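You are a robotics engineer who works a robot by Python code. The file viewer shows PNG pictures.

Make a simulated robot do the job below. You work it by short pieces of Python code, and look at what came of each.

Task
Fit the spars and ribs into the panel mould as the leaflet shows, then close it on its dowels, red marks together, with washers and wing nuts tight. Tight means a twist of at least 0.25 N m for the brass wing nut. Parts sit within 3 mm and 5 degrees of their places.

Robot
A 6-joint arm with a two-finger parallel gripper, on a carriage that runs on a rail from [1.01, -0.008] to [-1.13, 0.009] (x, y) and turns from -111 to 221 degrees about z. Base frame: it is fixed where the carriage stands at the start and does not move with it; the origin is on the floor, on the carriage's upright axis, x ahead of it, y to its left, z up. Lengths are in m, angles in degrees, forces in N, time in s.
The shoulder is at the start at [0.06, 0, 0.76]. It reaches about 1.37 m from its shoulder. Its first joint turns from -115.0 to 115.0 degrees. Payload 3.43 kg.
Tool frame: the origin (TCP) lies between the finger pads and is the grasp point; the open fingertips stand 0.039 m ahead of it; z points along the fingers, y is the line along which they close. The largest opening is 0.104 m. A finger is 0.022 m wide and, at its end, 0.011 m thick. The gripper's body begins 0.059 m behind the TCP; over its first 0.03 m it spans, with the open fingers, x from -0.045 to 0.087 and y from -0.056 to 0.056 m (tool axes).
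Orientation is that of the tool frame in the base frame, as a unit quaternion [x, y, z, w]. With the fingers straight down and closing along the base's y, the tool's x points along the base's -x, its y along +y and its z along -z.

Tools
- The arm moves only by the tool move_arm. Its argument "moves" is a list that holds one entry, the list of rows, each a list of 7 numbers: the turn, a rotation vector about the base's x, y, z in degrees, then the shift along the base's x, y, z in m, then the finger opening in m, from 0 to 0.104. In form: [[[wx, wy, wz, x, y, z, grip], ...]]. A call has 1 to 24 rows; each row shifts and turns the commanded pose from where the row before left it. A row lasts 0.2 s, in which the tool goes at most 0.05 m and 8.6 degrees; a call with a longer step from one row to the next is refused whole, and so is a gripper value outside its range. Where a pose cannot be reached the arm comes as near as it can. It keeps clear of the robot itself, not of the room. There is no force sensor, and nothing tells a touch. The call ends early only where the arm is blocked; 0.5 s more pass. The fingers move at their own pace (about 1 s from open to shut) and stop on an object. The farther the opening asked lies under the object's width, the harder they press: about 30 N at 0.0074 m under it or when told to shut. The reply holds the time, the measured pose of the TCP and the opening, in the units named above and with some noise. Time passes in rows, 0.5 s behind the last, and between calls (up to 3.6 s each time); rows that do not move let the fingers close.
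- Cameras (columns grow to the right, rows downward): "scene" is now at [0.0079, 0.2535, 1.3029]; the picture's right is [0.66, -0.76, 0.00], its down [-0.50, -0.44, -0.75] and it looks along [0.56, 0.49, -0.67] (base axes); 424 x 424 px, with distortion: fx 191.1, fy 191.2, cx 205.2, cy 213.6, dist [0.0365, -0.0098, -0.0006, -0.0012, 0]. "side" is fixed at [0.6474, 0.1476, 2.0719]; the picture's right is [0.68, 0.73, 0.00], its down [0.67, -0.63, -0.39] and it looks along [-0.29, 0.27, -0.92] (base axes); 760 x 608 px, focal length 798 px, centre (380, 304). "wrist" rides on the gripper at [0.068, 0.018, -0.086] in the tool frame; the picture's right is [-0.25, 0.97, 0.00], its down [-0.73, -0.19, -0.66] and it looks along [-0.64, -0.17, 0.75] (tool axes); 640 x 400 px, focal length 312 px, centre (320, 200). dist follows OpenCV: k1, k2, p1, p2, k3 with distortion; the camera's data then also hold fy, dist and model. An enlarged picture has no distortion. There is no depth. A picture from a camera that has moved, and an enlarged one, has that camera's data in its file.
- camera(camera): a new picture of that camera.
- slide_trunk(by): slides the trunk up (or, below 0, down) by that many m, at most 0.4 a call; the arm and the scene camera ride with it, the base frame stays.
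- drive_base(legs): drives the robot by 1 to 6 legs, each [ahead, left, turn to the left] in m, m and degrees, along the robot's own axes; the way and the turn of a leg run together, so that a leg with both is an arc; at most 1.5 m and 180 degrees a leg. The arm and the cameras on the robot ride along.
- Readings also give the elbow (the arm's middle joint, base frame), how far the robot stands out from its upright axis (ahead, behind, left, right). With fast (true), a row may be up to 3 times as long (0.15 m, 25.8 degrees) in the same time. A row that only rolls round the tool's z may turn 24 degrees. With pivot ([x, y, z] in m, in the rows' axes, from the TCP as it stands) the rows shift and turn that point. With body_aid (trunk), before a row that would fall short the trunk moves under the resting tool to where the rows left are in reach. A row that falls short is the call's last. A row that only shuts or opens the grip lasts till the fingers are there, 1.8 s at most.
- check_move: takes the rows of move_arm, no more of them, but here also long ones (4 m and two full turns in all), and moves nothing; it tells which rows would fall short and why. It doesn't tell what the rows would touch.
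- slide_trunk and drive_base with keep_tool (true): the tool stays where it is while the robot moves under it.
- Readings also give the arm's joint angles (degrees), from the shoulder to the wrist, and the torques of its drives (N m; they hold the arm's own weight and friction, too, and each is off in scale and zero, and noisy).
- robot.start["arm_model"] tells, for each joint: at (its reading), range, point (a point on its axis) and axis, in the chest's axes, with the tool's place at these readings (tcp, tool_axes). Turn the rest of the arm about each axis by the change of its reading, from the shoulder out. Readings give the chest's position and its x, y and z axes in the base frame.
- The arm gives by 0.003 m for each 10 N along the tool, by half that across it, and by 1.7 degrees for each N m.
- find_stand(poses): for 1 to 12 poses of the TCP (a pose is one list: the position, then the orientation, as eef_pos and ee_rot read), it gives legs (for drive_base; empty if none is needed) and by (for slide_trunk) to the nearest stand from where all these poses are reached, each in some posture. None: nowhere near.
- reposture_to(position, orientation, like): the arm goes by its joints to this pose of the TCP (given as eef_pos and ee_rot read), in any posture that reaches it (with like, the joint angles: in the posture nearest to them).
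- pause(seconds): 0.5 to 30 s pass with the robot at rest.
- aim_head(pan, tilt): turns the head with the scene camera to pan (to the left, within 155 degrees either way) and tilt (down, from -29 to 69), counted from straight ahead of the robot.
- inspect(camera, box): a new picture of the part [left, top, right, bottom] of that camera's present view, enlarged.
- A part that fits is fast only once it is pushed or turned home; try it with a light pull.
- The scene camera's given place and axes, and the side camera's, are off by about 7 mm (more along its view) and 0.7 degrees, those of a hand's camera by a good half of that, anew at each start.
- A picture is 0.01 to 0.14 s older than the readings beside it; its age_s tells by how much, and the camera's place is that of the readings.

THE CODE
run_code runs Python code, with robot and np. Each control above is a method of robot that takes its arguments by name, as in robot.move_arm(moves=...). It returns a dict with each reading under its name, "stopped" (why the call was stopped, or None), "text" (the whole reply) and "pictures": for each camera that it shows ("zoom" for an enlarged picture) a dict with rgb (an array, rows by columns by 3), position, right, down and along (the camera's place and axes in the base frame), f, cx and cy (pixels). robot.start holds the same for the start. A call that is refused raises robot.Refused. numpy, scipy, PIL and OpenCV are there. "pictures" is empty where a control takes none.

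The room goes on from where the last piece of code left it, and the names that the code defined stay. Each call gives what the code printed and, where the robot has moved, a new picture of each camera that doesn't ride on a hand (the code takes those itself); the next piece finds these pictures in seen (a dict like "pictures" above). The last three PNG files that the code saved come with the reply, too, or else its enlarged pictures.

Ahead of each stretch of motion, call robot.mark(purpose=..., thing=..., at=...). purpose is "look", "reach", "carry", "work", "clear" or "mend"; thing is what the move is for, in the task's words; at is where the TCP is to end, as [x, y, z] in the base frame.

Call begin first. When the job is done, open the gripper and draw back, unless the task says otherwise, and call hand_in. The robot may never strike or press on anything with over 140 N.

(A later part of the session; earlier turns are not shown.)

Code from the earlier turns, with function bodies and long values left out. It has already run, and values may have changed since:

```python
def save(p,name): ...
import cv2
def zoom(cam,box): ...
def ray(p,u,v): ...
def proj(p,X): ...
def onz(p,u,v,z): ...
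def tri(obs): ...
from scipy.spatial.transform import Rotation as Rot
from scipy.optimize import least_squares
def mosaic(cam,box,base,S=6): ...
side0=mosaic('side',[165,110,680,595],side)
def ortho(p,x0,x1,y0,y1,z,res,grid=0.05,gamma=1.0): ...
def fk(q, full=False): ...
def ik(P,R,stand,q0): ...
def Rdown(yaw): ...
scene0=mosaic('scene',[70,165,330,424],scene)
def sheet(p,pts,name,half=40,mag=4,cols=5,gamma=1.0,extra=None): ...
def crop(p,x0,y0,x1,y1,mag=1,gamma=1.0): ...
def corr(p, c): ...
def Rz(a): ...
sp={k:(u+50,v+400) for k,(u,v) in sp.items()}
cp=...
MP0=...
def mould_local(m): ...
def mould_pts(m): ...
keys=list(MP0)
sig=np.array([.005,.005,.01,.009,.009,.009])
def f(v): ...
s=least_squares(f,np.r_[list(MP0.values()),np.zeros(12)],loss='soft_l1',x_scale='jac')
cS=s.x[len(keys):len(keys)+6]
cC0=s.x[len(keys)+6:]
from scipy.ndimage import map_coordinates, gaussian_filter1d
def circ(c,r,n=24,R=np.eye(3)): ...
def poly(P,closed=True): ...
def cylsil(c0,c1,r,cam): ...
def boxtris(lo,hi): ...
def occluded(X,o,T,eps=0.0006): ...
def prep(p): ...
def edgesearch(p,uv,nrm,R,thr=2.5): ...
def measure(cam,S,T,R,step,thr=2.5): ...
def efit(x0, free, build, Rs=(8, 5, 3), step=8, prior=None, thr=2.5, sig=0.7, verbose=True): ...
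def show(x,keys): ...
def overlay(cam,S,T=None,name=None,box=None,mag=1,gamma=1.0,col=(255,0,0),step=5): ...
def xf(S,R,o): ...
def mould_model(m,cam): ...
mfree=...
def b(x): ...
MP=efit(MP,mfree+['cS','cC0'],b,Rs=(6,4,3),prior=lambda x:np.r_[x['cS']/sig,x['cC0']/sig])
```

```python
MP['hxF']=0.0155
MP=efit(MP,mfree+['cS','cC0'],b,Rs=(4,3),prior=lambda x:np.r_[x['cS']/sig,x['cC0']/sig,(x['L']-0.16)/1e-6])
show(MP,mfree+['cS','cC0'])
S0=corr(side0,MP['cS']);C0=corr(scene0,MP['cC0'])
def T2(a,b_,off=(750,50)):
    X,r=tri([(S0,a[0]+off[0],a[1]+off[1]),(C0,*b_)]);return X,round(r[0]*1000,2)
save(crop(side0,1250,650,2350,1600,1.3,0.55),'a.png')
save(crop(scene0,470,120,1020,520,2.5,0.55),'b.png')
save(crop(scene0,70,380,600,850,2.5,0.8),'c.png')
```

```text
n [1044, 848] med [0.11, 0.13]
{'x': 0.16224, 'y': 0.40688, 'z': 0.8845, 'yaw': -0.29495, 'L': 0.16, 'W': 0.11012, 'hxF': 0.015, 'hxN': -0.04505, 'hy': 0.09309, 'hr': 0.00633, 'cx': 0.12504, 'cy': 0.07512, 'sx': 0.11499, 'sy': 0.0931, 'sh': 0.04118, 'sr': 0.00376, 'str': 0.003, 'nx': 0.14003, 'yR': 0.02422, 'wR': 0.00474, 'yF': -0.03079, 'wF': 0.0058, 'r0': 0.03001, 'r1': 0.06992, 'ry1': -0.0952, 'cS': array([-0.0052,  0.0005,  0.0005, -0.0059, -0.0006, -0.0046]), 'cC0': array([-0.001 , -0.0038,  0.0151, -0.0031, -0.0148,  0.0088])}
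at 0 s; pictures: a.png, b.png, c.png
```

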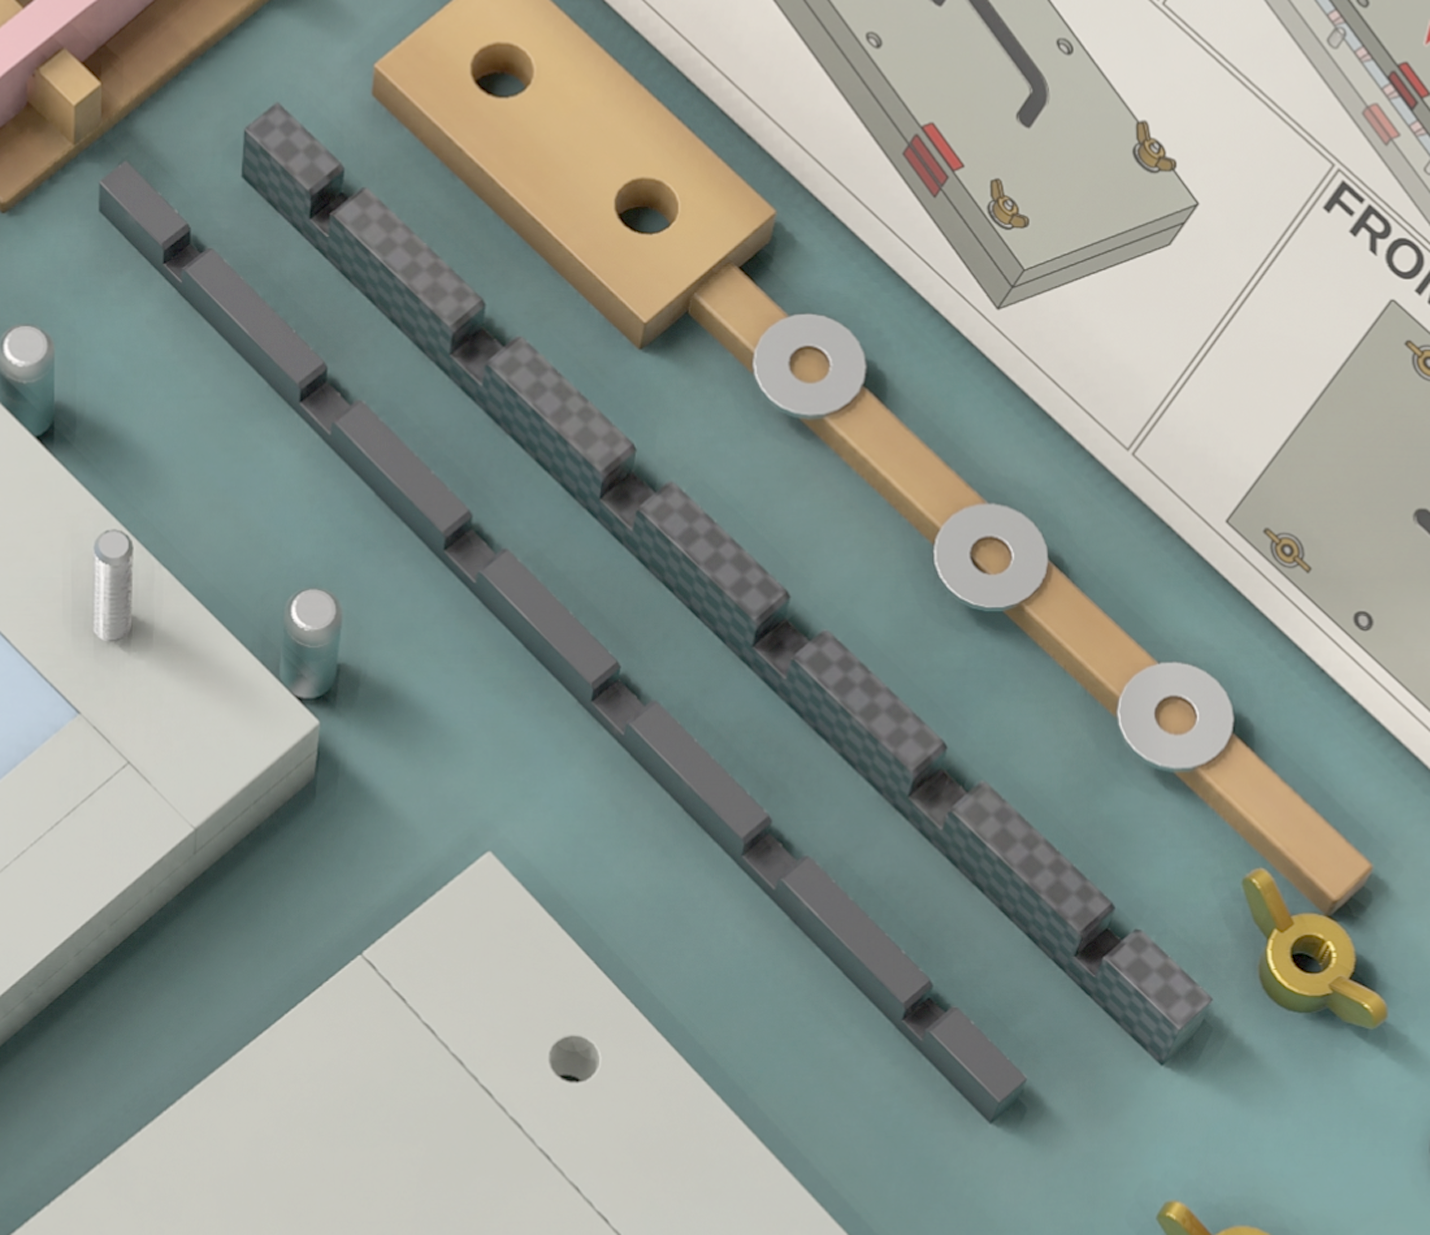

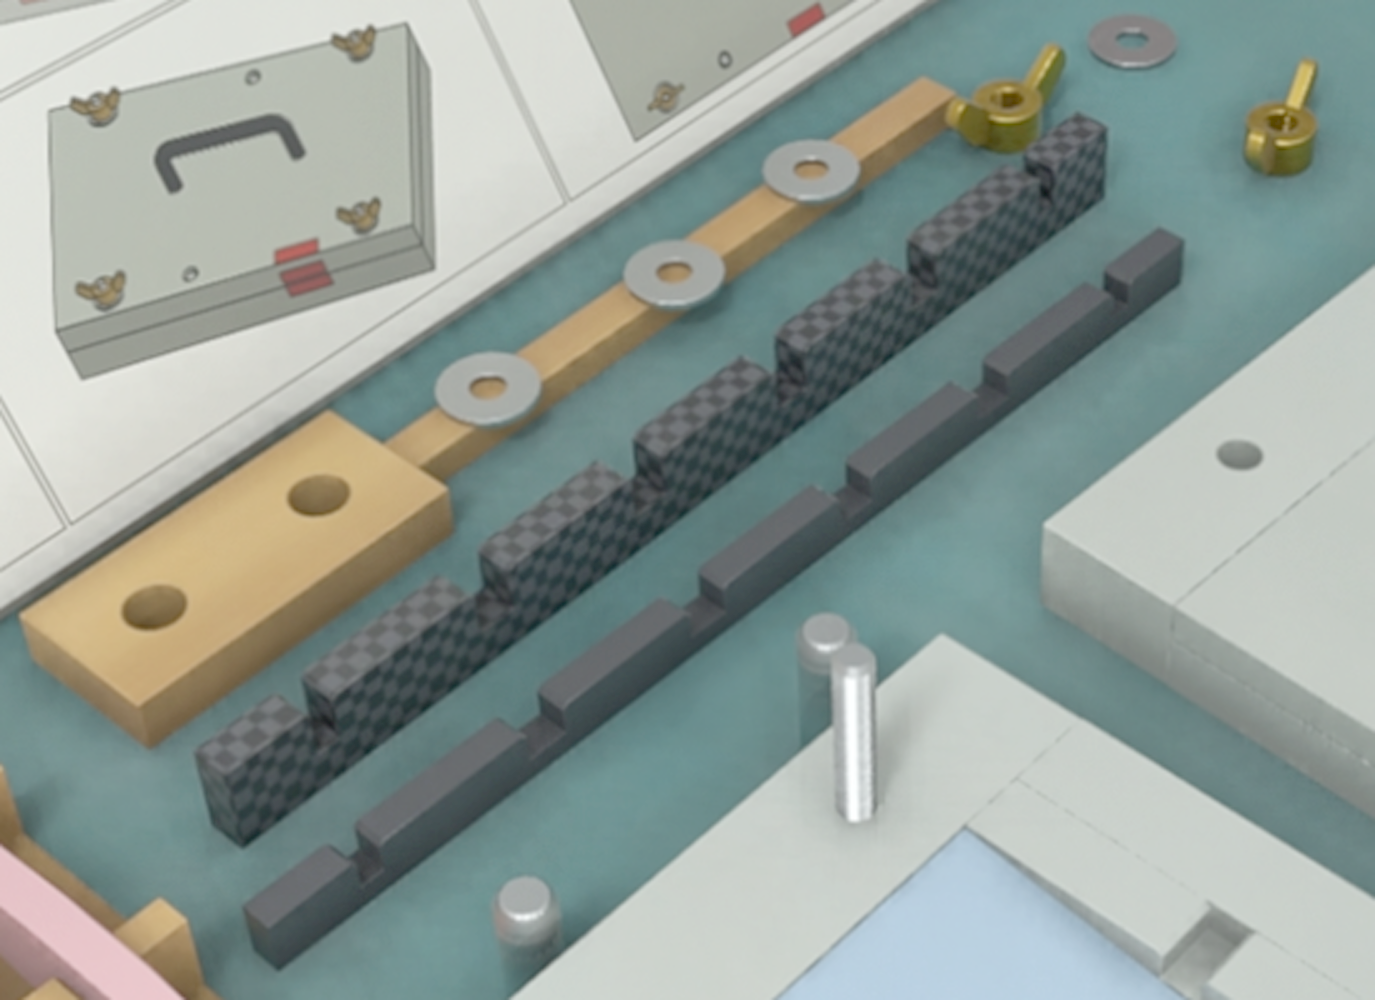

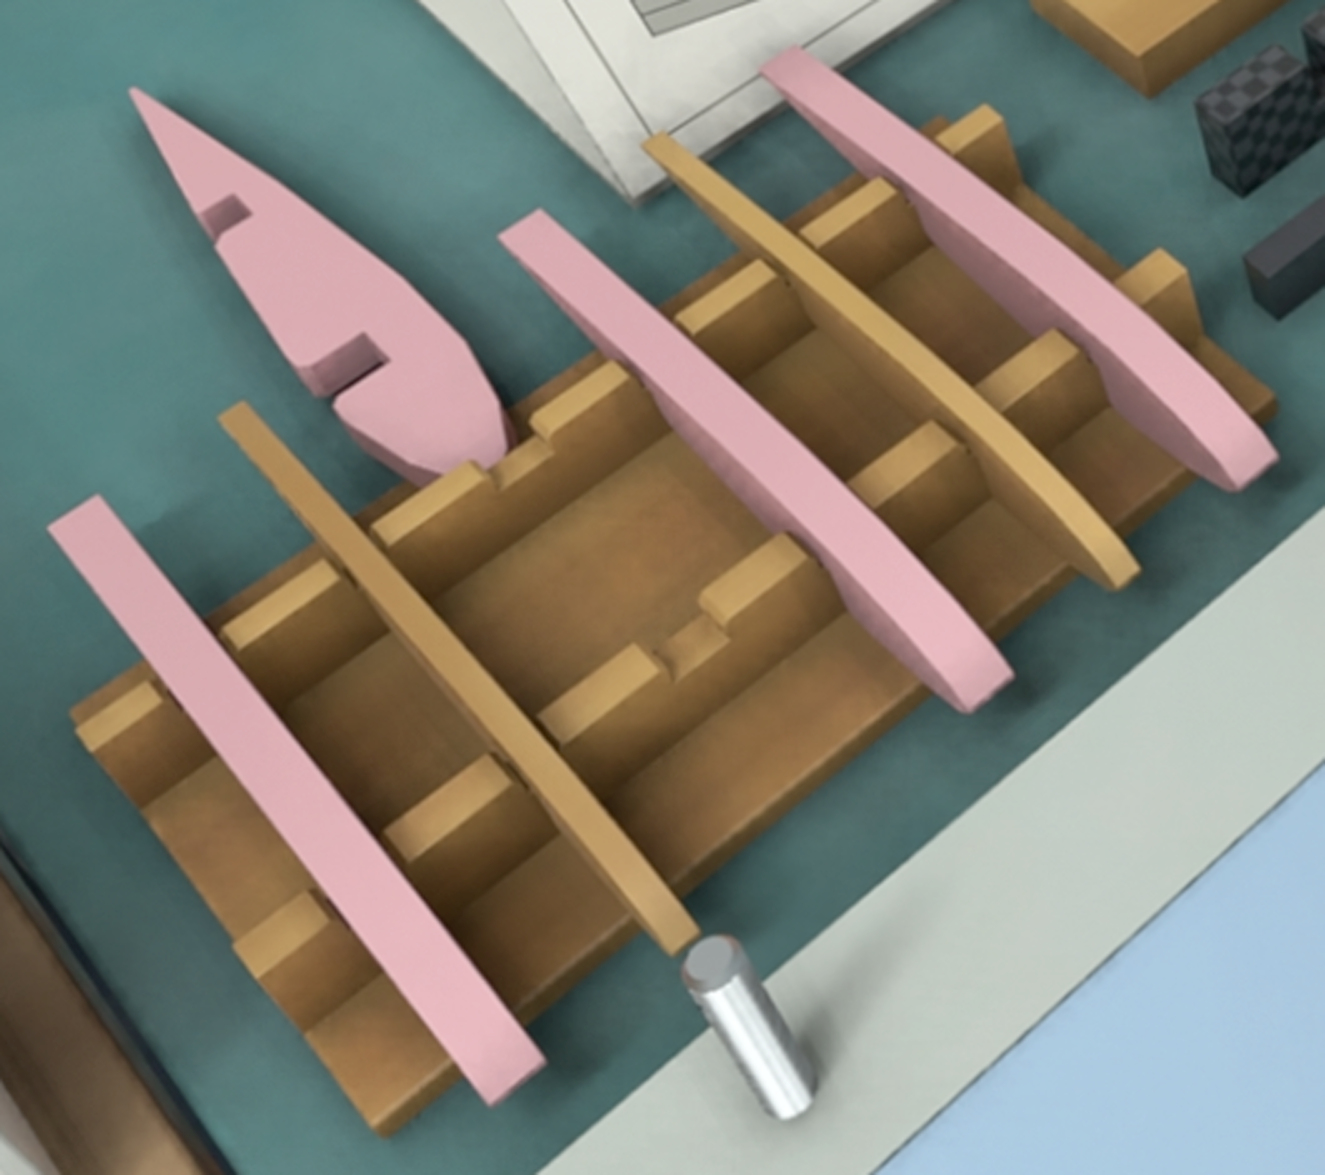

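```python
A=lambda u,v:(u/1.3+1250,v/1.3+650)
B=lambda u,v:(u/2.5+470,v/2.5+120)
Cc=lambda u,v:(u/2.5+70,v/2.5+380)
Ar=lambda u,v:(u+750,v+50)
def TT(n,a,b_):
    X,r=tri([(S0,*a),(C0,*b_)]);print(n,X,round(r[0]*1000,2));return X
TT('main L top near',A(243,133),B(213,778));TT('main L top far',A(277,103),B(195,753));TT('main L bot near',A(243,175),B(240,843))
TT('main R top near',A(1173,1031),B(1108,128));TT('main R top far',A(1212,999),B(1078,113));TT('main R bot near',A(1162,1063),B(1105,192))
TT('rear L top near',A(99,184),B(268,930));TT('rear L top far',A(125,162),B(246,910));TT('rear L bot near',A(100,210),B(278,968))
TT('rear R top near',A(996,1102),B(1184,240));TT('rear R top far',A(1026,1080),B(1163,228));TT('rear R bot near',A(990,1120),B(1182,275))
TT('d1',A(27,346),B(525,897));TT('d2',A(313,610),B(826,632))
TT('w1',A(810,364),B(488,387));TT('w2',A(991,555),B(674,272));TT('w3',A(1176,715),B(811,169));TT('w4',(2360+0,1600-0),B(1132,40))
TT('nutA',A(1312,953),B(1008,98))
TT('lid c',A(490,852),B(1044,523));TT('lid h',A(574,1058),B(1240,454))
for n,a,c in [('r0 tail L',(459,113),(47,528)),('r0 tail R',(478,132),(98,494)),('r0 nose L',(76,406),(491,1106)),('r0 nose R',(96,425),(547,1061)),
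 ('p1 tail L',(527,176),(218,416)),('p1 tail R',(538,187),(244,401)),('p1 nose R',(154,483),(700,932)),
 ('r3 tail L',(651,292),(498,236)),('r3 tail R',(671,311),(540,209)),('r3 nose R',(287,614),(1013,674)),
 ('p4 tail L',(722,359),(643,144)),('p4 tail R',(733,370),(664,132)),('p4 nose R',(348,674),(1140,570)),
 ('r5 tail L',(783,416),(760,69)),('r5 tail R',(803,435),(796,46)),('r5 nose R',(419,744),(1278,457)),
 ('flat tail',(840,58),(132,90)),('flat n1a',(601,240),(364,333)),('flat n1b',(576,259),(388,359)),('flat n2a',(720,151),(236,193)),('flat n2b',(700,166),(251,212)),
 ('rail F R near',(558,681),(1188,271)),('rail R R near',(703,566),(1004,118)),('base NR',(503,757),(1277,398))]:
    TT(n,Ar(*a),Cc(*c))
```

```text
main L top near [0.2084 0.6029 0.8755] 1.26
main L top far [0.2094 0.6114 0.8767] 0.26
main L bot near [0.2095 0.6023 0.8562] 0.28
main R top near [0.487  0.5997 0.8772] 0.29
main R top far [0.4878 0.6101 0.8768] 0.24
main R bot near [0.4877 0.6004 0.8568] 0.0
rear L top near [0.1942 0.5732 0.8677] 0.06
rear L top far [0.1944 0.5805 0.8679] 0.43
rear L bot near [0.1945 0.5734 0.8557] 0.11
rear R top near [0.4721 0.5651 0.8687] 0.17
rear R top far [0.4731 0.5726 0.8683] 0.36
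rear R bot near [0.4724 0.5651 0.8577] 0.11
d1 [0.2202 0.5282 0.8894] 0.11
d2 [0.3048 0.5309 0.8892] 0.09
w1 [0.3288 0.6562 0.8665] 0.2
w2 [0.3863 0.6525 0.8667] 0.17
w3 [0.4379 0.6548 0.8665] 0.11
w4 [0.5484 0.6268 0.8536] 9.84
nutA [0.4934 0.6368 0.8661] 0.27
lid c [0.3656 0.5239 0.8785] 0.01
lid h [0.4093 0.5051 0.8788] 0.11
r0 tail L [0.0193 0.6875 0.8746] 0.05
r0 tail R [0.0282 0.687  0.8751] 0.17
r0 nose L [0.0186 0.5385 0.8737] 0.06
r0 nose R [0.0274 0.5385 0.8736] 0.1
p1 tail L [0.0496 0.6871 0.8751] 0.03
p1 tail R [0.0542 0.6873 0.8745] 0.1
p1 nose R [0.0534 0.5383 0.8739] 0.08
r3 tail L [0.1035 0.6868 0.8749] 0.04
r3 tail R [0.1121 0.6867 0.8749] 0.08
r3 nose R [0.1114 0.538  0.8741] 0.06
p4 tail L [0.1339 0.6866 0.8745] 0.06
p4 tail R [0.1384 0.6868 0.8739] 0.12
p4 nose R [0.1374 0.5379 0.8739] 0.14
r5 tail L [0.1598 0.6864 0.8746] 0.02
r5 tail R [0.1681 0.6864 0.8743] 0.05
r5 nose R [0.1674 0.5377 0.8739] 0.25
flat tail [0.0766 0.7904 0.8637] 0.11
flat n1a [0.0769 0.6918 0.8676] 0.3
flat n1b [0.0768 0.6818 0.8683] 0.55
flat n2a [0.0777 0.7394 0.8694] 1.64
flat n2b [0.0774 0.7314 0.8699] 2.03
rail F R near [0.1812 0.578  0.8792] 0.23
rail R R near [0.1818 0.6337 0.8795] 0.3
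base NR [0.1809 0.5572 0.8594] 0.27
at 0 s; pictures: none, as the robot has not moved
```

```python
LOG=[]
def rd(r,pr=True):
    LOG.append({k:v for k,v in r.items() if k not in('pictures','text')})
    global last; last=r
    if pr: print('t',r['t'],'stop',r['stopped'],'pos',r['eef_pos'],'rot',r['ee_rot'],'gap',r['finger_gap'],'\n  q',r['joint angles'],'tq',r['joint torques'],'base',r['robot x, y, heading'],'chest',r['chest position'])
    return r
robot.mark(purpose='reach',thing='main spar',at=[0.49,0.60,1.21])
r=rd(robot.slide_trunk(by=0.12))
r=rd(robot.drive_base(legs=[[-0.31,0.0025,0],[0,0,35]]));print(r['text'])
r=rd(robot.aim_head(pan=-5,tilt=40));print(r['text'])
w=robot.camera(camera='wrist')['pictures']['wrist'];save(w,'a.png')
```

```text
t 2.0 stop None pos [0.9891, 0.036, 1.2118] rot [0.0, 1.0, 0.001, 0.0] gap 0.1039 
  q [-2.2, 38.7, 0.0, 52.4, 0.0, 88.9, 2.2] tq [4.83, -63.32, 1.08, -11.54, -0.27, -0.43, 0.09] base [-0.0011, 0.0017, 0.3] chest [0.0, -0.0001, 0.8803]
t 6.0 stop None pos [0.4752, 0.5987, 1.2129] rot [-0.301, 0.954, 0.0, 0.0] gap 0.1039 
  q [-2.2, 38.7, 0.0, 52.3, 0.0, 88.9, 2.2] tq [4.89, -62.64, 1.03, -11.29, -0.22, -0.63, 0.13] base [-0.3128, 0.0034, 35.3] chest [-0.3123, 0.0027, 0.8803]
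t: 6.0
eef_pos: [0.4752, 0.5987, 1.2129]
ee_rot: [-0.301, 0.954, 0.0, 0.0]
finger_gap: 0.1039
joint angles: [-2.2, 38.7, 0.0, 52.3, 0.0, 88.9, 2.2]
joint torques: [4.89, -62.64, 1.03, -11.29, -0.22, -0.63, 0.13]
elbow: [0.1099, 0.3213, 1.3884]
trunk travel left (down, up): [-0.495, 0.495]
robot x, y, heading: [-0.3128, 0.0034, 35.3]
stands out: [1.342, 0.93, 0.719, 1.013]
chest position: [-0.3123, 0.0027, 0.8803]
chest axes: [[0.8182, 0.5749, 0.0001], [-0.5749, 0.8182, 0.0001], [0.0, -0.0001, 1.0]]
head pan, tilt: [40.9, 41.8]
t 7.5 stop None pos [0.4749, 0.5999, 1.213] rot [-0.301, 0.954, 0.0, 0.0] gap 0.1039 
  q [-2.2, 38.7, 0.0, 52.3, 0.0, 88.9, 2.2] tq [5.05, -63.25, 0.31, -10.58, -0.29, -0.56, 0.18] base [-0.3128, 0.0034, 35.3] chest [-0.3123, 0.0027, 0.8803]
t: 7.5
eef_pos: [0.4749, 0.5999, 1.213]
ee_rot: [-0.301, 0.954, 0.0, 0.0]
finger_gap: 0.1039
joint angles: [-2.2, 38.7, 0.0, 52.3, 0.0, 88.9, 2.2]
joint torques: [5.05, -63.25, 0.31, -10.58, -0.29, -0.56, 0.18]
elbow: [0.1099, 0.3213, 1.3884]
trunk travel left (down, up): [-0.495, 0.495]
robot x, y, heading: [-0.3128, 0.0034, 35.3]
stands out: [1.341, 0.93, 0.719, 1.013]
chest position: [-0.3123, 0.0027, 0.8803]
chest axes: [[0.8179, 0.5754, 0.0], [-0.5754, 0.8179, 0.0], [0.0, 0.0, 1.0]]
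head pan, tilt: [-5.0, 40.1]
at 8 s; pictures: scene, side, a.png
```

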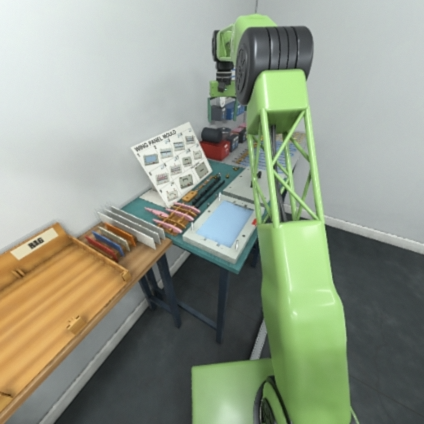

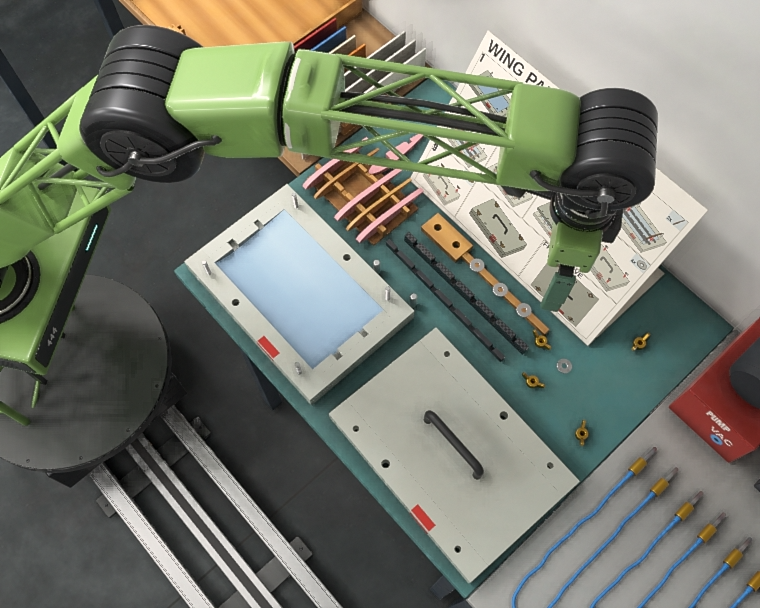

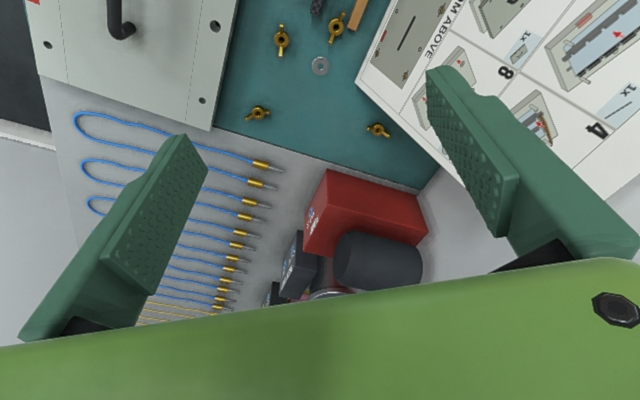

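```python
from scipy.spatial.transform import Slerp
ST=dict(P=np.array([0.4750,0.5993,1.2129]),R=Rdown(35.08),g=0.104)
def plan(wps,v=0.042,w=8.0,rnd=0.03,vend=None,ramp=3):
    # wps: list of (pos, R or None, grip or None[, speed])
    P=[ST['P']];Rs=[ST['R']];G=[ST['g']];V=[]
    for wp in wps:
        P.append(np.array(wp[0],float) if wp[0] is not None else P[-1]);Rs.append(wp[1] if len(wp)>1 and wp[1] is not None else Rs[-1]);G.append(wp[2] if len(wp)>2 and wp[2] is not None else G[-1]);V.append(wp[3] if len(wp)>3 else v)
    P=np.array(P);n=len(P)-1;K=200
    u=np.linspace(0,n,n*K+1)
    X=np.stack([np.interp(u,np.arange(n+1),P[:,i]) for i in range(3)],1)
    for i in range(1,n):
        la=np.linalg.norm(P[i]-P[i-1]);lb=np.linalg.norm(P[i+1]-P[i]);r=min(rnd,la*0.45,lb*0.45)
        if r<1e-4: continue
        ia=int(round((i-r/la)*K));ib=int(round((i+r/lb)*K));t=np.interp(np.arange(ia,ib+1),[ia,i*K,ib],[0,.5,1])[:,None]
        X[ia:ib+1]=(1-t)**2*X[ia].copy()+2*t*(1-t)*P[i]+t**2*X[ib].copy()
    sl=Slerp(np.arange(n+1),Rot.from_matrix(np.array(Rs)));RR=sl(u)
    seg=np.minimum(u[:-1].astype(int),n-1)
    c=np.maximum(np.linalg.norm(np.diff(X,axis=0),axis=1)/np.array(V)[seg],np.degrees((RR[1:]*RR[:-1].inv()).magnitude())/w)+1e-9
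    s=np.r_[0,np.cumsum(c)];Lc=s[-1]
    N=max(1,int(np.ceil(Lc)))
    while True:
        k=np.arange(N);prof=np.minimum(1,np.minimum((k+1)/ramp,(N-k)/ramp))
        if prof.sum()>=Lc: break
        N+=1
    uu=np.interp(np.cumsum(prof)/prof.sum()*Lc,s,u);uu[-1]=n
    Xs=np.stack([np.interp(uu,u,X[:,i]) for i in range(3)],1);Rq=sl(uu)
    g=[G[min(int(np.ceil(a-1e-9)),n)] for a in uu]
    return [(Xs[i],Rq[i].as_matrix(),g[i]) for i in range(N)]
def torows(poses):
    rows=[];p,R=ST['P'],ST['R']
    for X,Rn,g in poses:
        rows.append([float(a) for a in np.r_[Rot.from_matrix(Rn@R.T).as_rotvec(degrees=True),X-p,g]]);p,R=X,Rn
    return rows
def run(poses,pr=True,check=True):
    nch=int(np.ceil(len(poses)/24));sz=int(np.ceil(len(poses)/nch))
    for i in range(0,len(poses),sz):
        ch=poses[i:i+sz];rows=torows(ch)
        r=rd(robot.move_arm(moves=[rows]),False)
        ST['P'],ST['R'],ST['g']=ch[-1]
        LOG[-1]['cmd']=(ST['P'].copy(),ST['R'].copy(),ST['g'])
        e=np.array(r['eef_pos'])-ST['P'];er=(Rot.from_quat(r['ee_rot'])*Rot.from_matrix(ST['R']).inv()).as_rotvec(degrees=True)
        if pr: print('t',r['t'],'rows',len(rows),'stop',r['stopped'],'cmd',ST['P'],'err mm',(e*1000).round(1),'deg',er.round(2),'gap',r['finger_gap'],'\n   q',r['joint angles'],'tq',r['joint torques'],'chest z',r['chest position'][2])
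        if r['stopped'] or (check and np.linalg.norm(e)>0.008):
            print(r['text']);raise RuntimeError('stopped')
    return r
def go(*wps,**k):
    pr=k.pop('pr',True)
    return run(plan(wps,**k),pr)
def chk(*wps,**k):
    ps=plan(wps,**k);st=max(1,int(np.ceil(len(ps)/23)));ps=ps[st-1::st]+([ps[-1]] if len(ps)%st else [])
    print(robot.check_move(moves=[torows(ps)])['text'])
def grip(g,pr=True): return run([(ST['P'],ST['R'],g)],pr)
wbase=robot.camera(camera='wrist')['pictures']['wrist']
def wrist(S=3,box=(0,0,640,345)):
    b_=robot.camera(camera='wrist')['pictures']['wrist']
    p=mosaic('wrist',box,b_,S);p['cmd']=(ST['P'].copy(),ST['R'].copy(),ST['g']);p['rd']=LOG[-1];p['kind']='wrist'
    prep(p);return p
W=[wrist()]
print(W[0]['position'],ST['R'].T@(W[0]['position']-ST['P']))
chk(([0.42,0.595,1.15],Rdown(110)),([0.348,0.606,1.03],Rdown(179.5)),([0.348,0.606,0.90],))
robot.mark(purpose='reach',thing='main spar',at=[0.348,0.606,0.90])
go(([0.415,0.597,1.14],Rdown(115),0.03))
W.append(wrist());save(W[-1],'a.png')
print(ST['R'].T@(W[-1]['position']-ST['P']),ST['R'].T@(W[-1]['position']-last['eef_pos']))
```

```text
[0.4085 0.5754 1.2986] [ 0.0682  0.0187 -0.0857]
every row is in reach
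t 10.3 rows 12 stop None cmd [0.415 0.597 1.14 ] err mm [-0.4  0.4  1.1] deg [ 0.04 -0.16  0.07] gap 0.0299 
   q [-4.5, 33.9, 0.0, 70.9, -0.1, 75.1, -75.4] tq [5.71, -58.65, 0.57, -11.33, -0.36, -0.41, 0.16] chest z 0.8803
[ 0.0679  0.0181 -0.0866] [ 0.0684  0.0179 -0.0855]
at 10 s; pictures: scene, side, a.png
```

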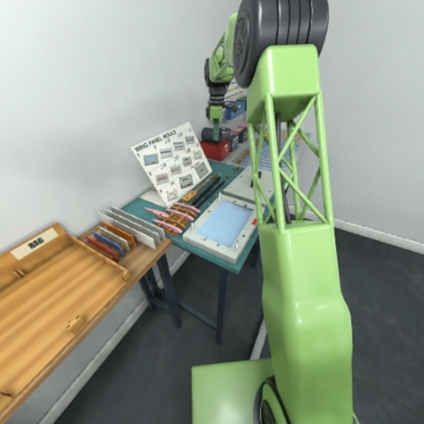

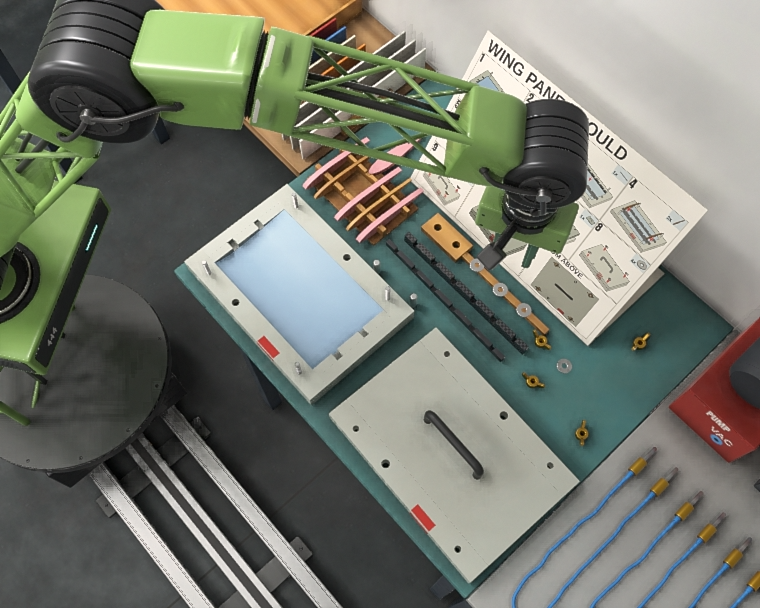

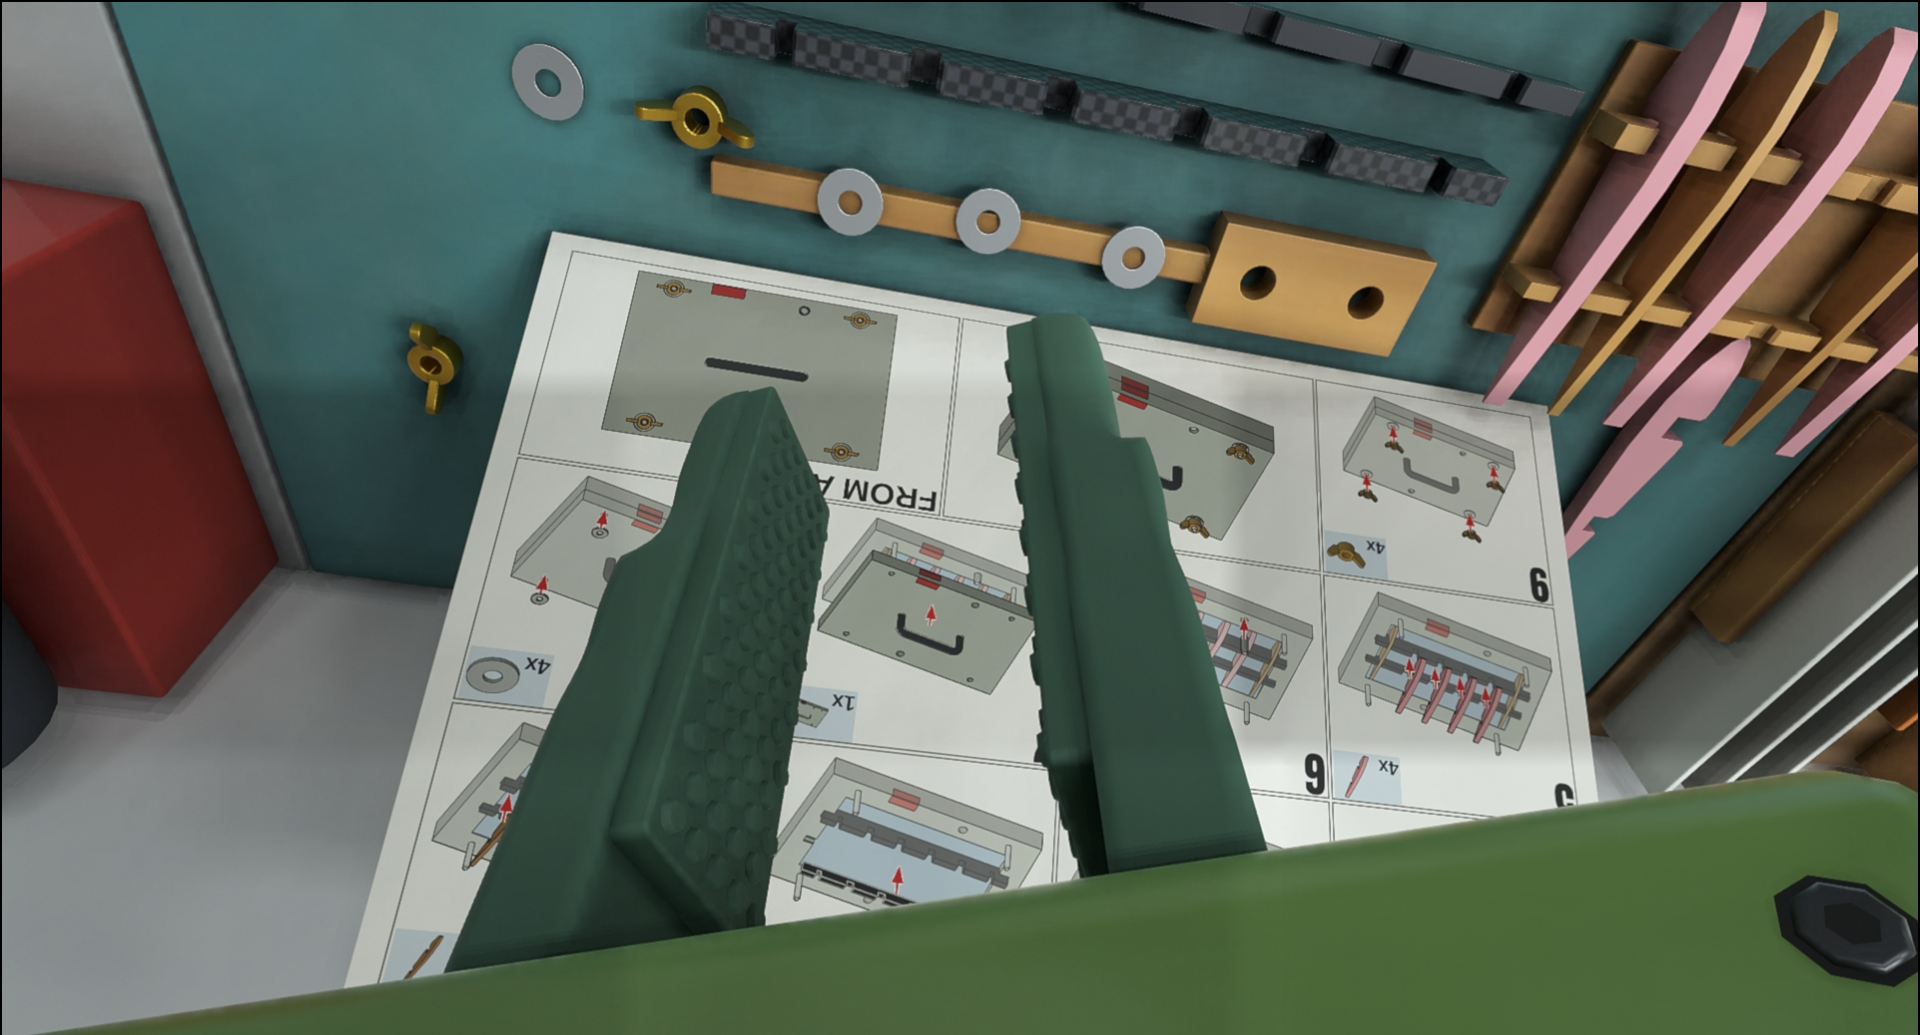

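```python
go(([0.348,0.606,1.03],Rdown(179.5)))
W.append(wrist());save(W[-1],'a.png')
print(ST['R'].T@(W[-1]['position']-ST['P']),ST['R'].T@(W[-1]['position']-last['eef_pos']))
for i in range(4):
    p=robot.camera(camera='wrist')['pictures']['wrist'];print(p['position'],p['along'],p['right'])
```

```text
t 13.0 rows 11 stop None cmd [0.348 0.606 1.03 ] err mm [ 0.6 -0.5 -0.6] deg [-0.12 -0.23  0.04] gap 0.0299 
   q [-7.8, 32.9, 0.0, 87.2, -0.2, 59.8, -136.5] tq [5.75, -57.43, 1.37, -10.62, -0.3, -0.48, 0.16] chest z 0.8803
[ 0.0678  0.0182 -0.0863] [ 0.0672  0.0177 -0.0869]
[0.4156 0.5872 1.1163] [-0.6324  0.1719 -0.7554] [-0.2617 -0.9651 -0.0004]
[0.4156 0.5872 1.1163] [-0.6324  0.1719 -0.7554] [-0.2617 -0.9651 -0.0004]
[0.4156 0.5872 1.1163] [-0.6324  0.1719 -0.7554] [-0.2617 -0.9651 -0.0004]
[0.4156 0.5872 1.1163] [-0.6324  0.1719 -0.7554] [-0.2617 -0.9651 -0.0004]
at 13 s; pictures: scene, side, a.png
```

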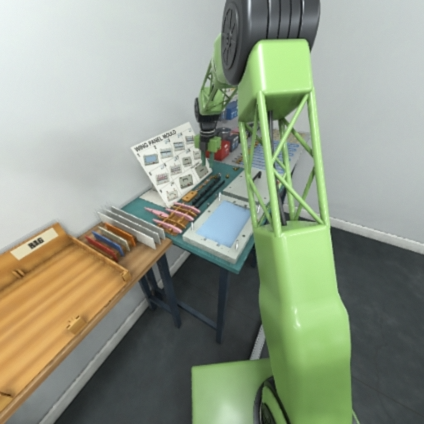

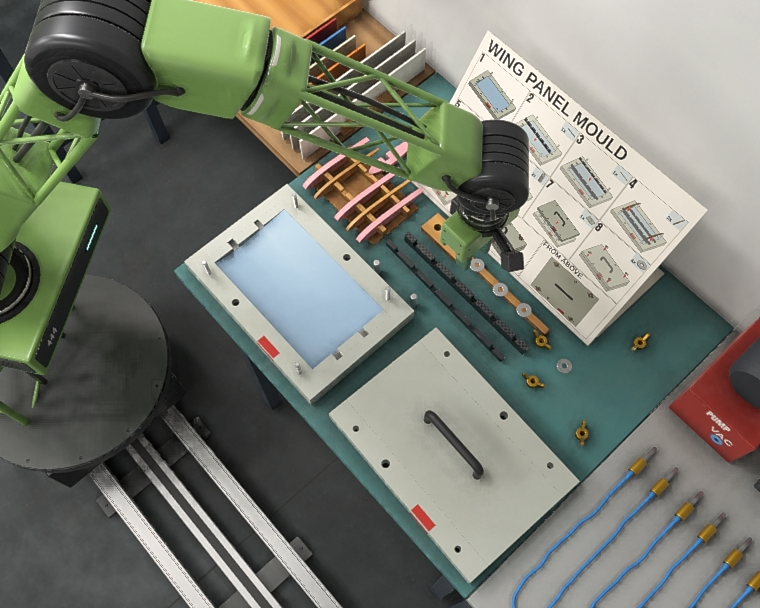

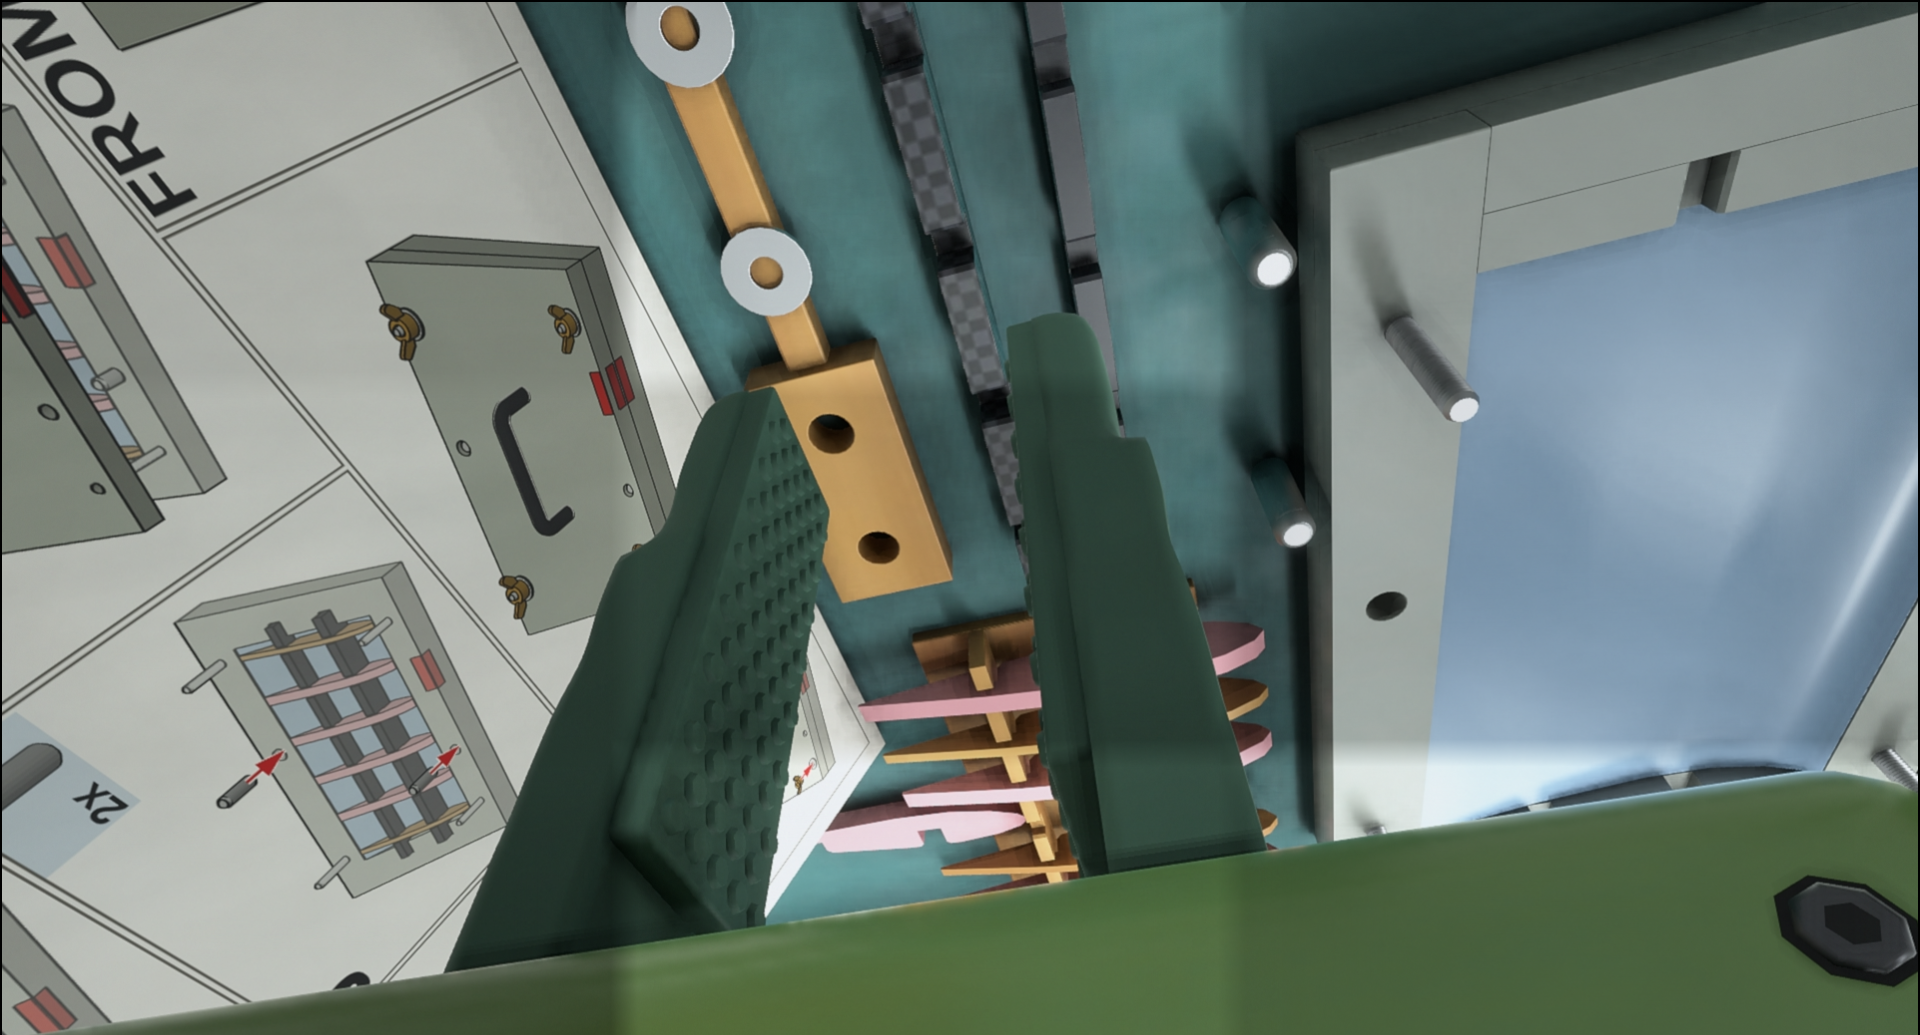

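```python
def conv(p_from,uv,p_to): return proj(p_to,p_from['position']+ray(p_from,*uv))
zl=zoom('side',[320,320,590,590]);zn=zoom('side',[490,290,670,450])
obs={'S':dict(w1=A(810,364),w2=A(991,555),w3=A(1176,715),w4=conv(zn,(321,288),side0),bh1=A(502,70),bh2=A(646,206),d1=A(27,346),d2=A(313,610),nA=A(1312,953),
   lFL=A(574,1058),lFR=conv(zl,(594,327),side0),lF=conv(zl,(490,215),side0),lNR=conv(zl,(386,516),side0),lN=conv(zl,(223,324),side0),lNL=conv(zl,(156,244),side0),
   **{k:sp[k] for k in('sFR','hF','FR','cFR','NL','NR','FL','sNL')}),
 'C':dict(w1=B(488,387),w2=B(674,272),w3=B(811,169),w4=B(1132,40),bh1=B(154,607),bh2=B(318,495),d1=B(525,897),d2=B(826,632),nA=B(1008,98),lFL=B(1240,454),lFR=(1188,124),lF=(1101,193),lNR=(1485,250),lN=(1360,406),lNL=(1292,490),
   **{k:cp[k] for k in('sFR','hF','FR','cFR','NL','FL','sNL')}),
 0:dict(w4=(961.5,198),lF=(645,78),lFR=(606,301),lNR=(144,135)),
 1:dict(w4=(547,82),w3=(850,202),w2=(988,221),w1=(1133,257),bh2=(1258,282),bh1=(1366,302),nA=(697,118)),
 2:dict(w2=(680,28),w1=(766,272),bh2=(831,433),bh1=(879,547),d2=(1274,268),d1=(1296,534),sFR=(1463,409),hF=(1386,605),FR=(1330,170),cFR=(1478,272))}
names=[k for k in obs['S'] if k not in sp]
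X0=np.array([tri([(S0,*obs['S'][k]),(C0,*obs['C'][k])])[0] for k in names])
sigW=np.array([.003,.003,.005,.006,.006,.006])
def f(v):
    m=dict(MP);m['x'],m['y'],m['z'],m['yaw']=v[:4];P=mould_pts(m);P['hF']=np.array(v[:3])+Rz(v[3])@[0.015,0.093,0]
    c1,c2,c3=v[4:10],v[10:16],v[16:22];P.update(zip(names,v[22:].reshape(-1,3)))
    r=[c1/sig,c2/sig,c3/sigW]
    for k,o in obs.items():
        p=corr(side0,c1) if k=='S' else corr(scene0,c2) if k=='C' else corr(W[k],c3)
        r.append((proj(p,np.array([P[n] for n in o]))-np.array(list(o.values()))).ravel()/1.0)
    return np.concatenate(r)
s=least_squares(f,np.r_[MP['x'],MP['y'],MP['z'],MP['yaw'],MP['cS'],MP['cC0'],np.zeros(6),X0.ravel()],loss='soft_l1',x_scale='jac')
print(s.x[:4],s.x[4:10],s.x[10:16],s.x[16:22]);print(np.sqrt(np.diag(np.linalg.inv(s.jac.T@s.jac)))[:22]);print(s.fun[18:].round(1))
PT=dict(zip(names,s.x[22:].reshape(-1,3)))
for k in PT: print(k,PT[k])
G=dict(MP);G['x'],G['y'],G['z'],G['yaw']=s.x[:4];G['cS'],G['cC0'],G['cW']=s.x[4:10],s.x[10:16],s.x[16:22]
```

```text
[0.1624 0.4051 0.8877 0.1311] [ 0.0005  0.0001 -0.0038 -0.0055 -0.0056 -0.0105] [ 0.0011 -0.006   0.0118 -0.0034 -0.019   0.0043] [ 0.0077 -0.0003  0.0027 -0.017   0.0037  0.0003]
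[0.0007 0.0011 0.0037 0.2389 0.0028 0.0027 0.0033 0.002  0.0022 0.0039 0.002  0.0031 0.0024 0.0024 0.0031 0.0035 0.0008 0.0023 0.0028 0.0028 0.0027 0.0034]
[ 0.1  0.1 -0.1  0.1 -0.  -0.1  0.   0.1  0.2 -0.4  0.5 -0.4  0.  -0.5 -0.4 -0.2 -1.   0.5 -0.   0.  -0.2  0.2 -0.1 -0.1  0.6  0.1  0.3 -0.3  0.3 -0.2 -0.5
  0.5  0.1  0.8  0.5  0.4  1.2 -1.5 -0.5  0.1 -1.8 -0.2  0.3  0.4 -0.1  0.1 -0.2 -0.1 -0.1 -0.1 -0.1  0.1 -0.  -0.2  0.1 -0.   0.1  0.2 -0.1 -0.   0.3 -0.3
 -0.1 -0.1 -0.  -0.  -1.1 -0.3 -0.4  0.4 -0.3  0.2  0.6  0.4  0.5  0.4  0.2 -1.1  1.5  1.3 -0.2 -0.3 -0.1 -0.7 -3.8  0.2  0.3  1.   0.4 -0.9 -0.2  0.5 -0.4
  0.5 -0.1  0.2 -0.5 -0.5  0.6 -0.  -0.1 -0.1  0.5 -0.2  0.5  0.2  0.4  0.1  0.4  0.1 -0.5  2.  -0.3 -0.1  0.  -0.3  0.4 -0.4  0.2 -0.7 -0.3 -0.2  0.3 -0.5
  0.2  1.4  0.7 -0.5 -0.3 -0.8 -1.5  1.3]
w1 [0.3274 0.6559 0.8699]
w2 [0.3849 0.6525 0.87  ]
w3 [0.4365 0.6552 0.8697]
w4 [0.5452 0.6373 0.8599]
bh1 [0.2321 0.6556 0.872 ]
bh2 [0.2771 0.6558 0.8718]
d1 [0.2195 0.5271 0.8927]
d2 [0.3042 0.5302 0.8927]
nA [0.4921 0.6373 0.8695]
lFL [0.409  0.5052 0.882 ]
lFR [0.6389 0.497  0.8821]
lF [0.5391 0.5006 0.8818]
lNR [0.6326 0.3107 0.8813]
lN [0.4721 0.3161 0.8819]
lNL [0.4017 0.3189 0.8823]
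at 13 s; pictures: 152_zoom.png, 153_zoom.png
```

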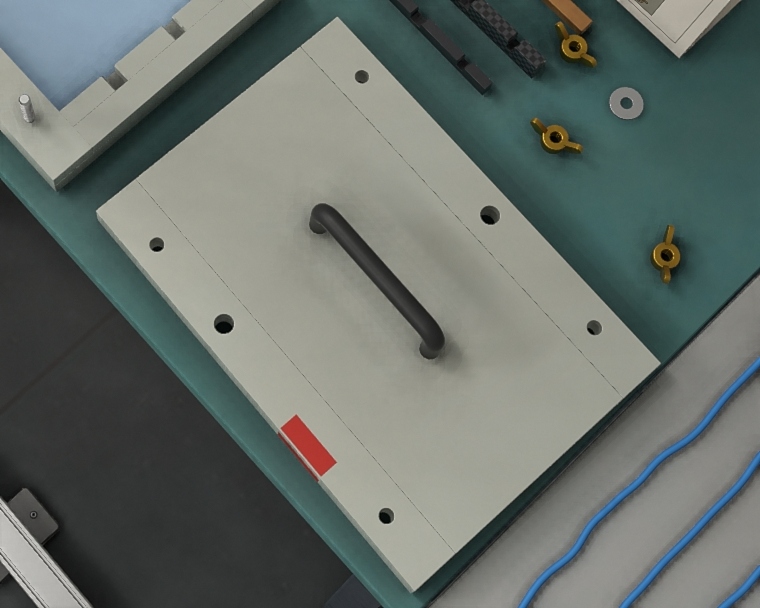

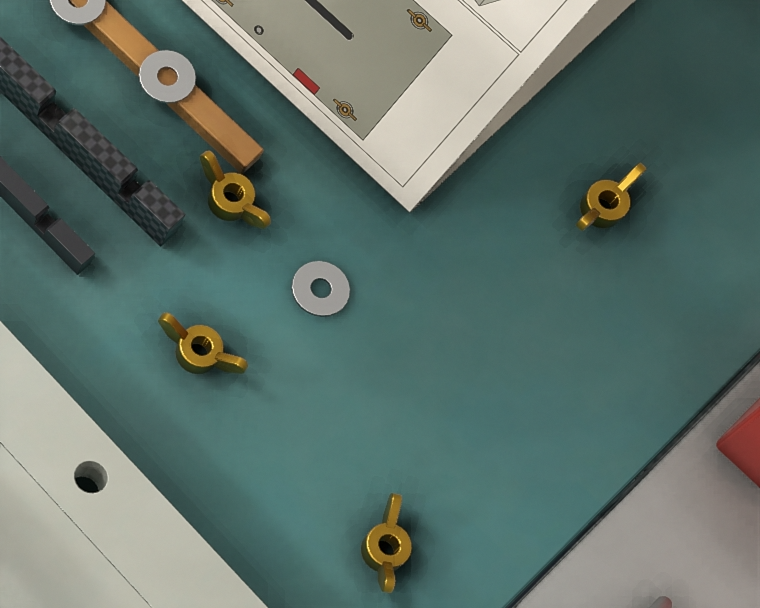

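```python
save(W[0],'a.png')
za=zoom('wrist',[200,90,400,215]);save(za,'b.png')
save(crop(W[2],580,280,1300,1000,2,0.6),'c.png')
```

```text
at 13 s; pictures: a.png, b.png, c.png
```

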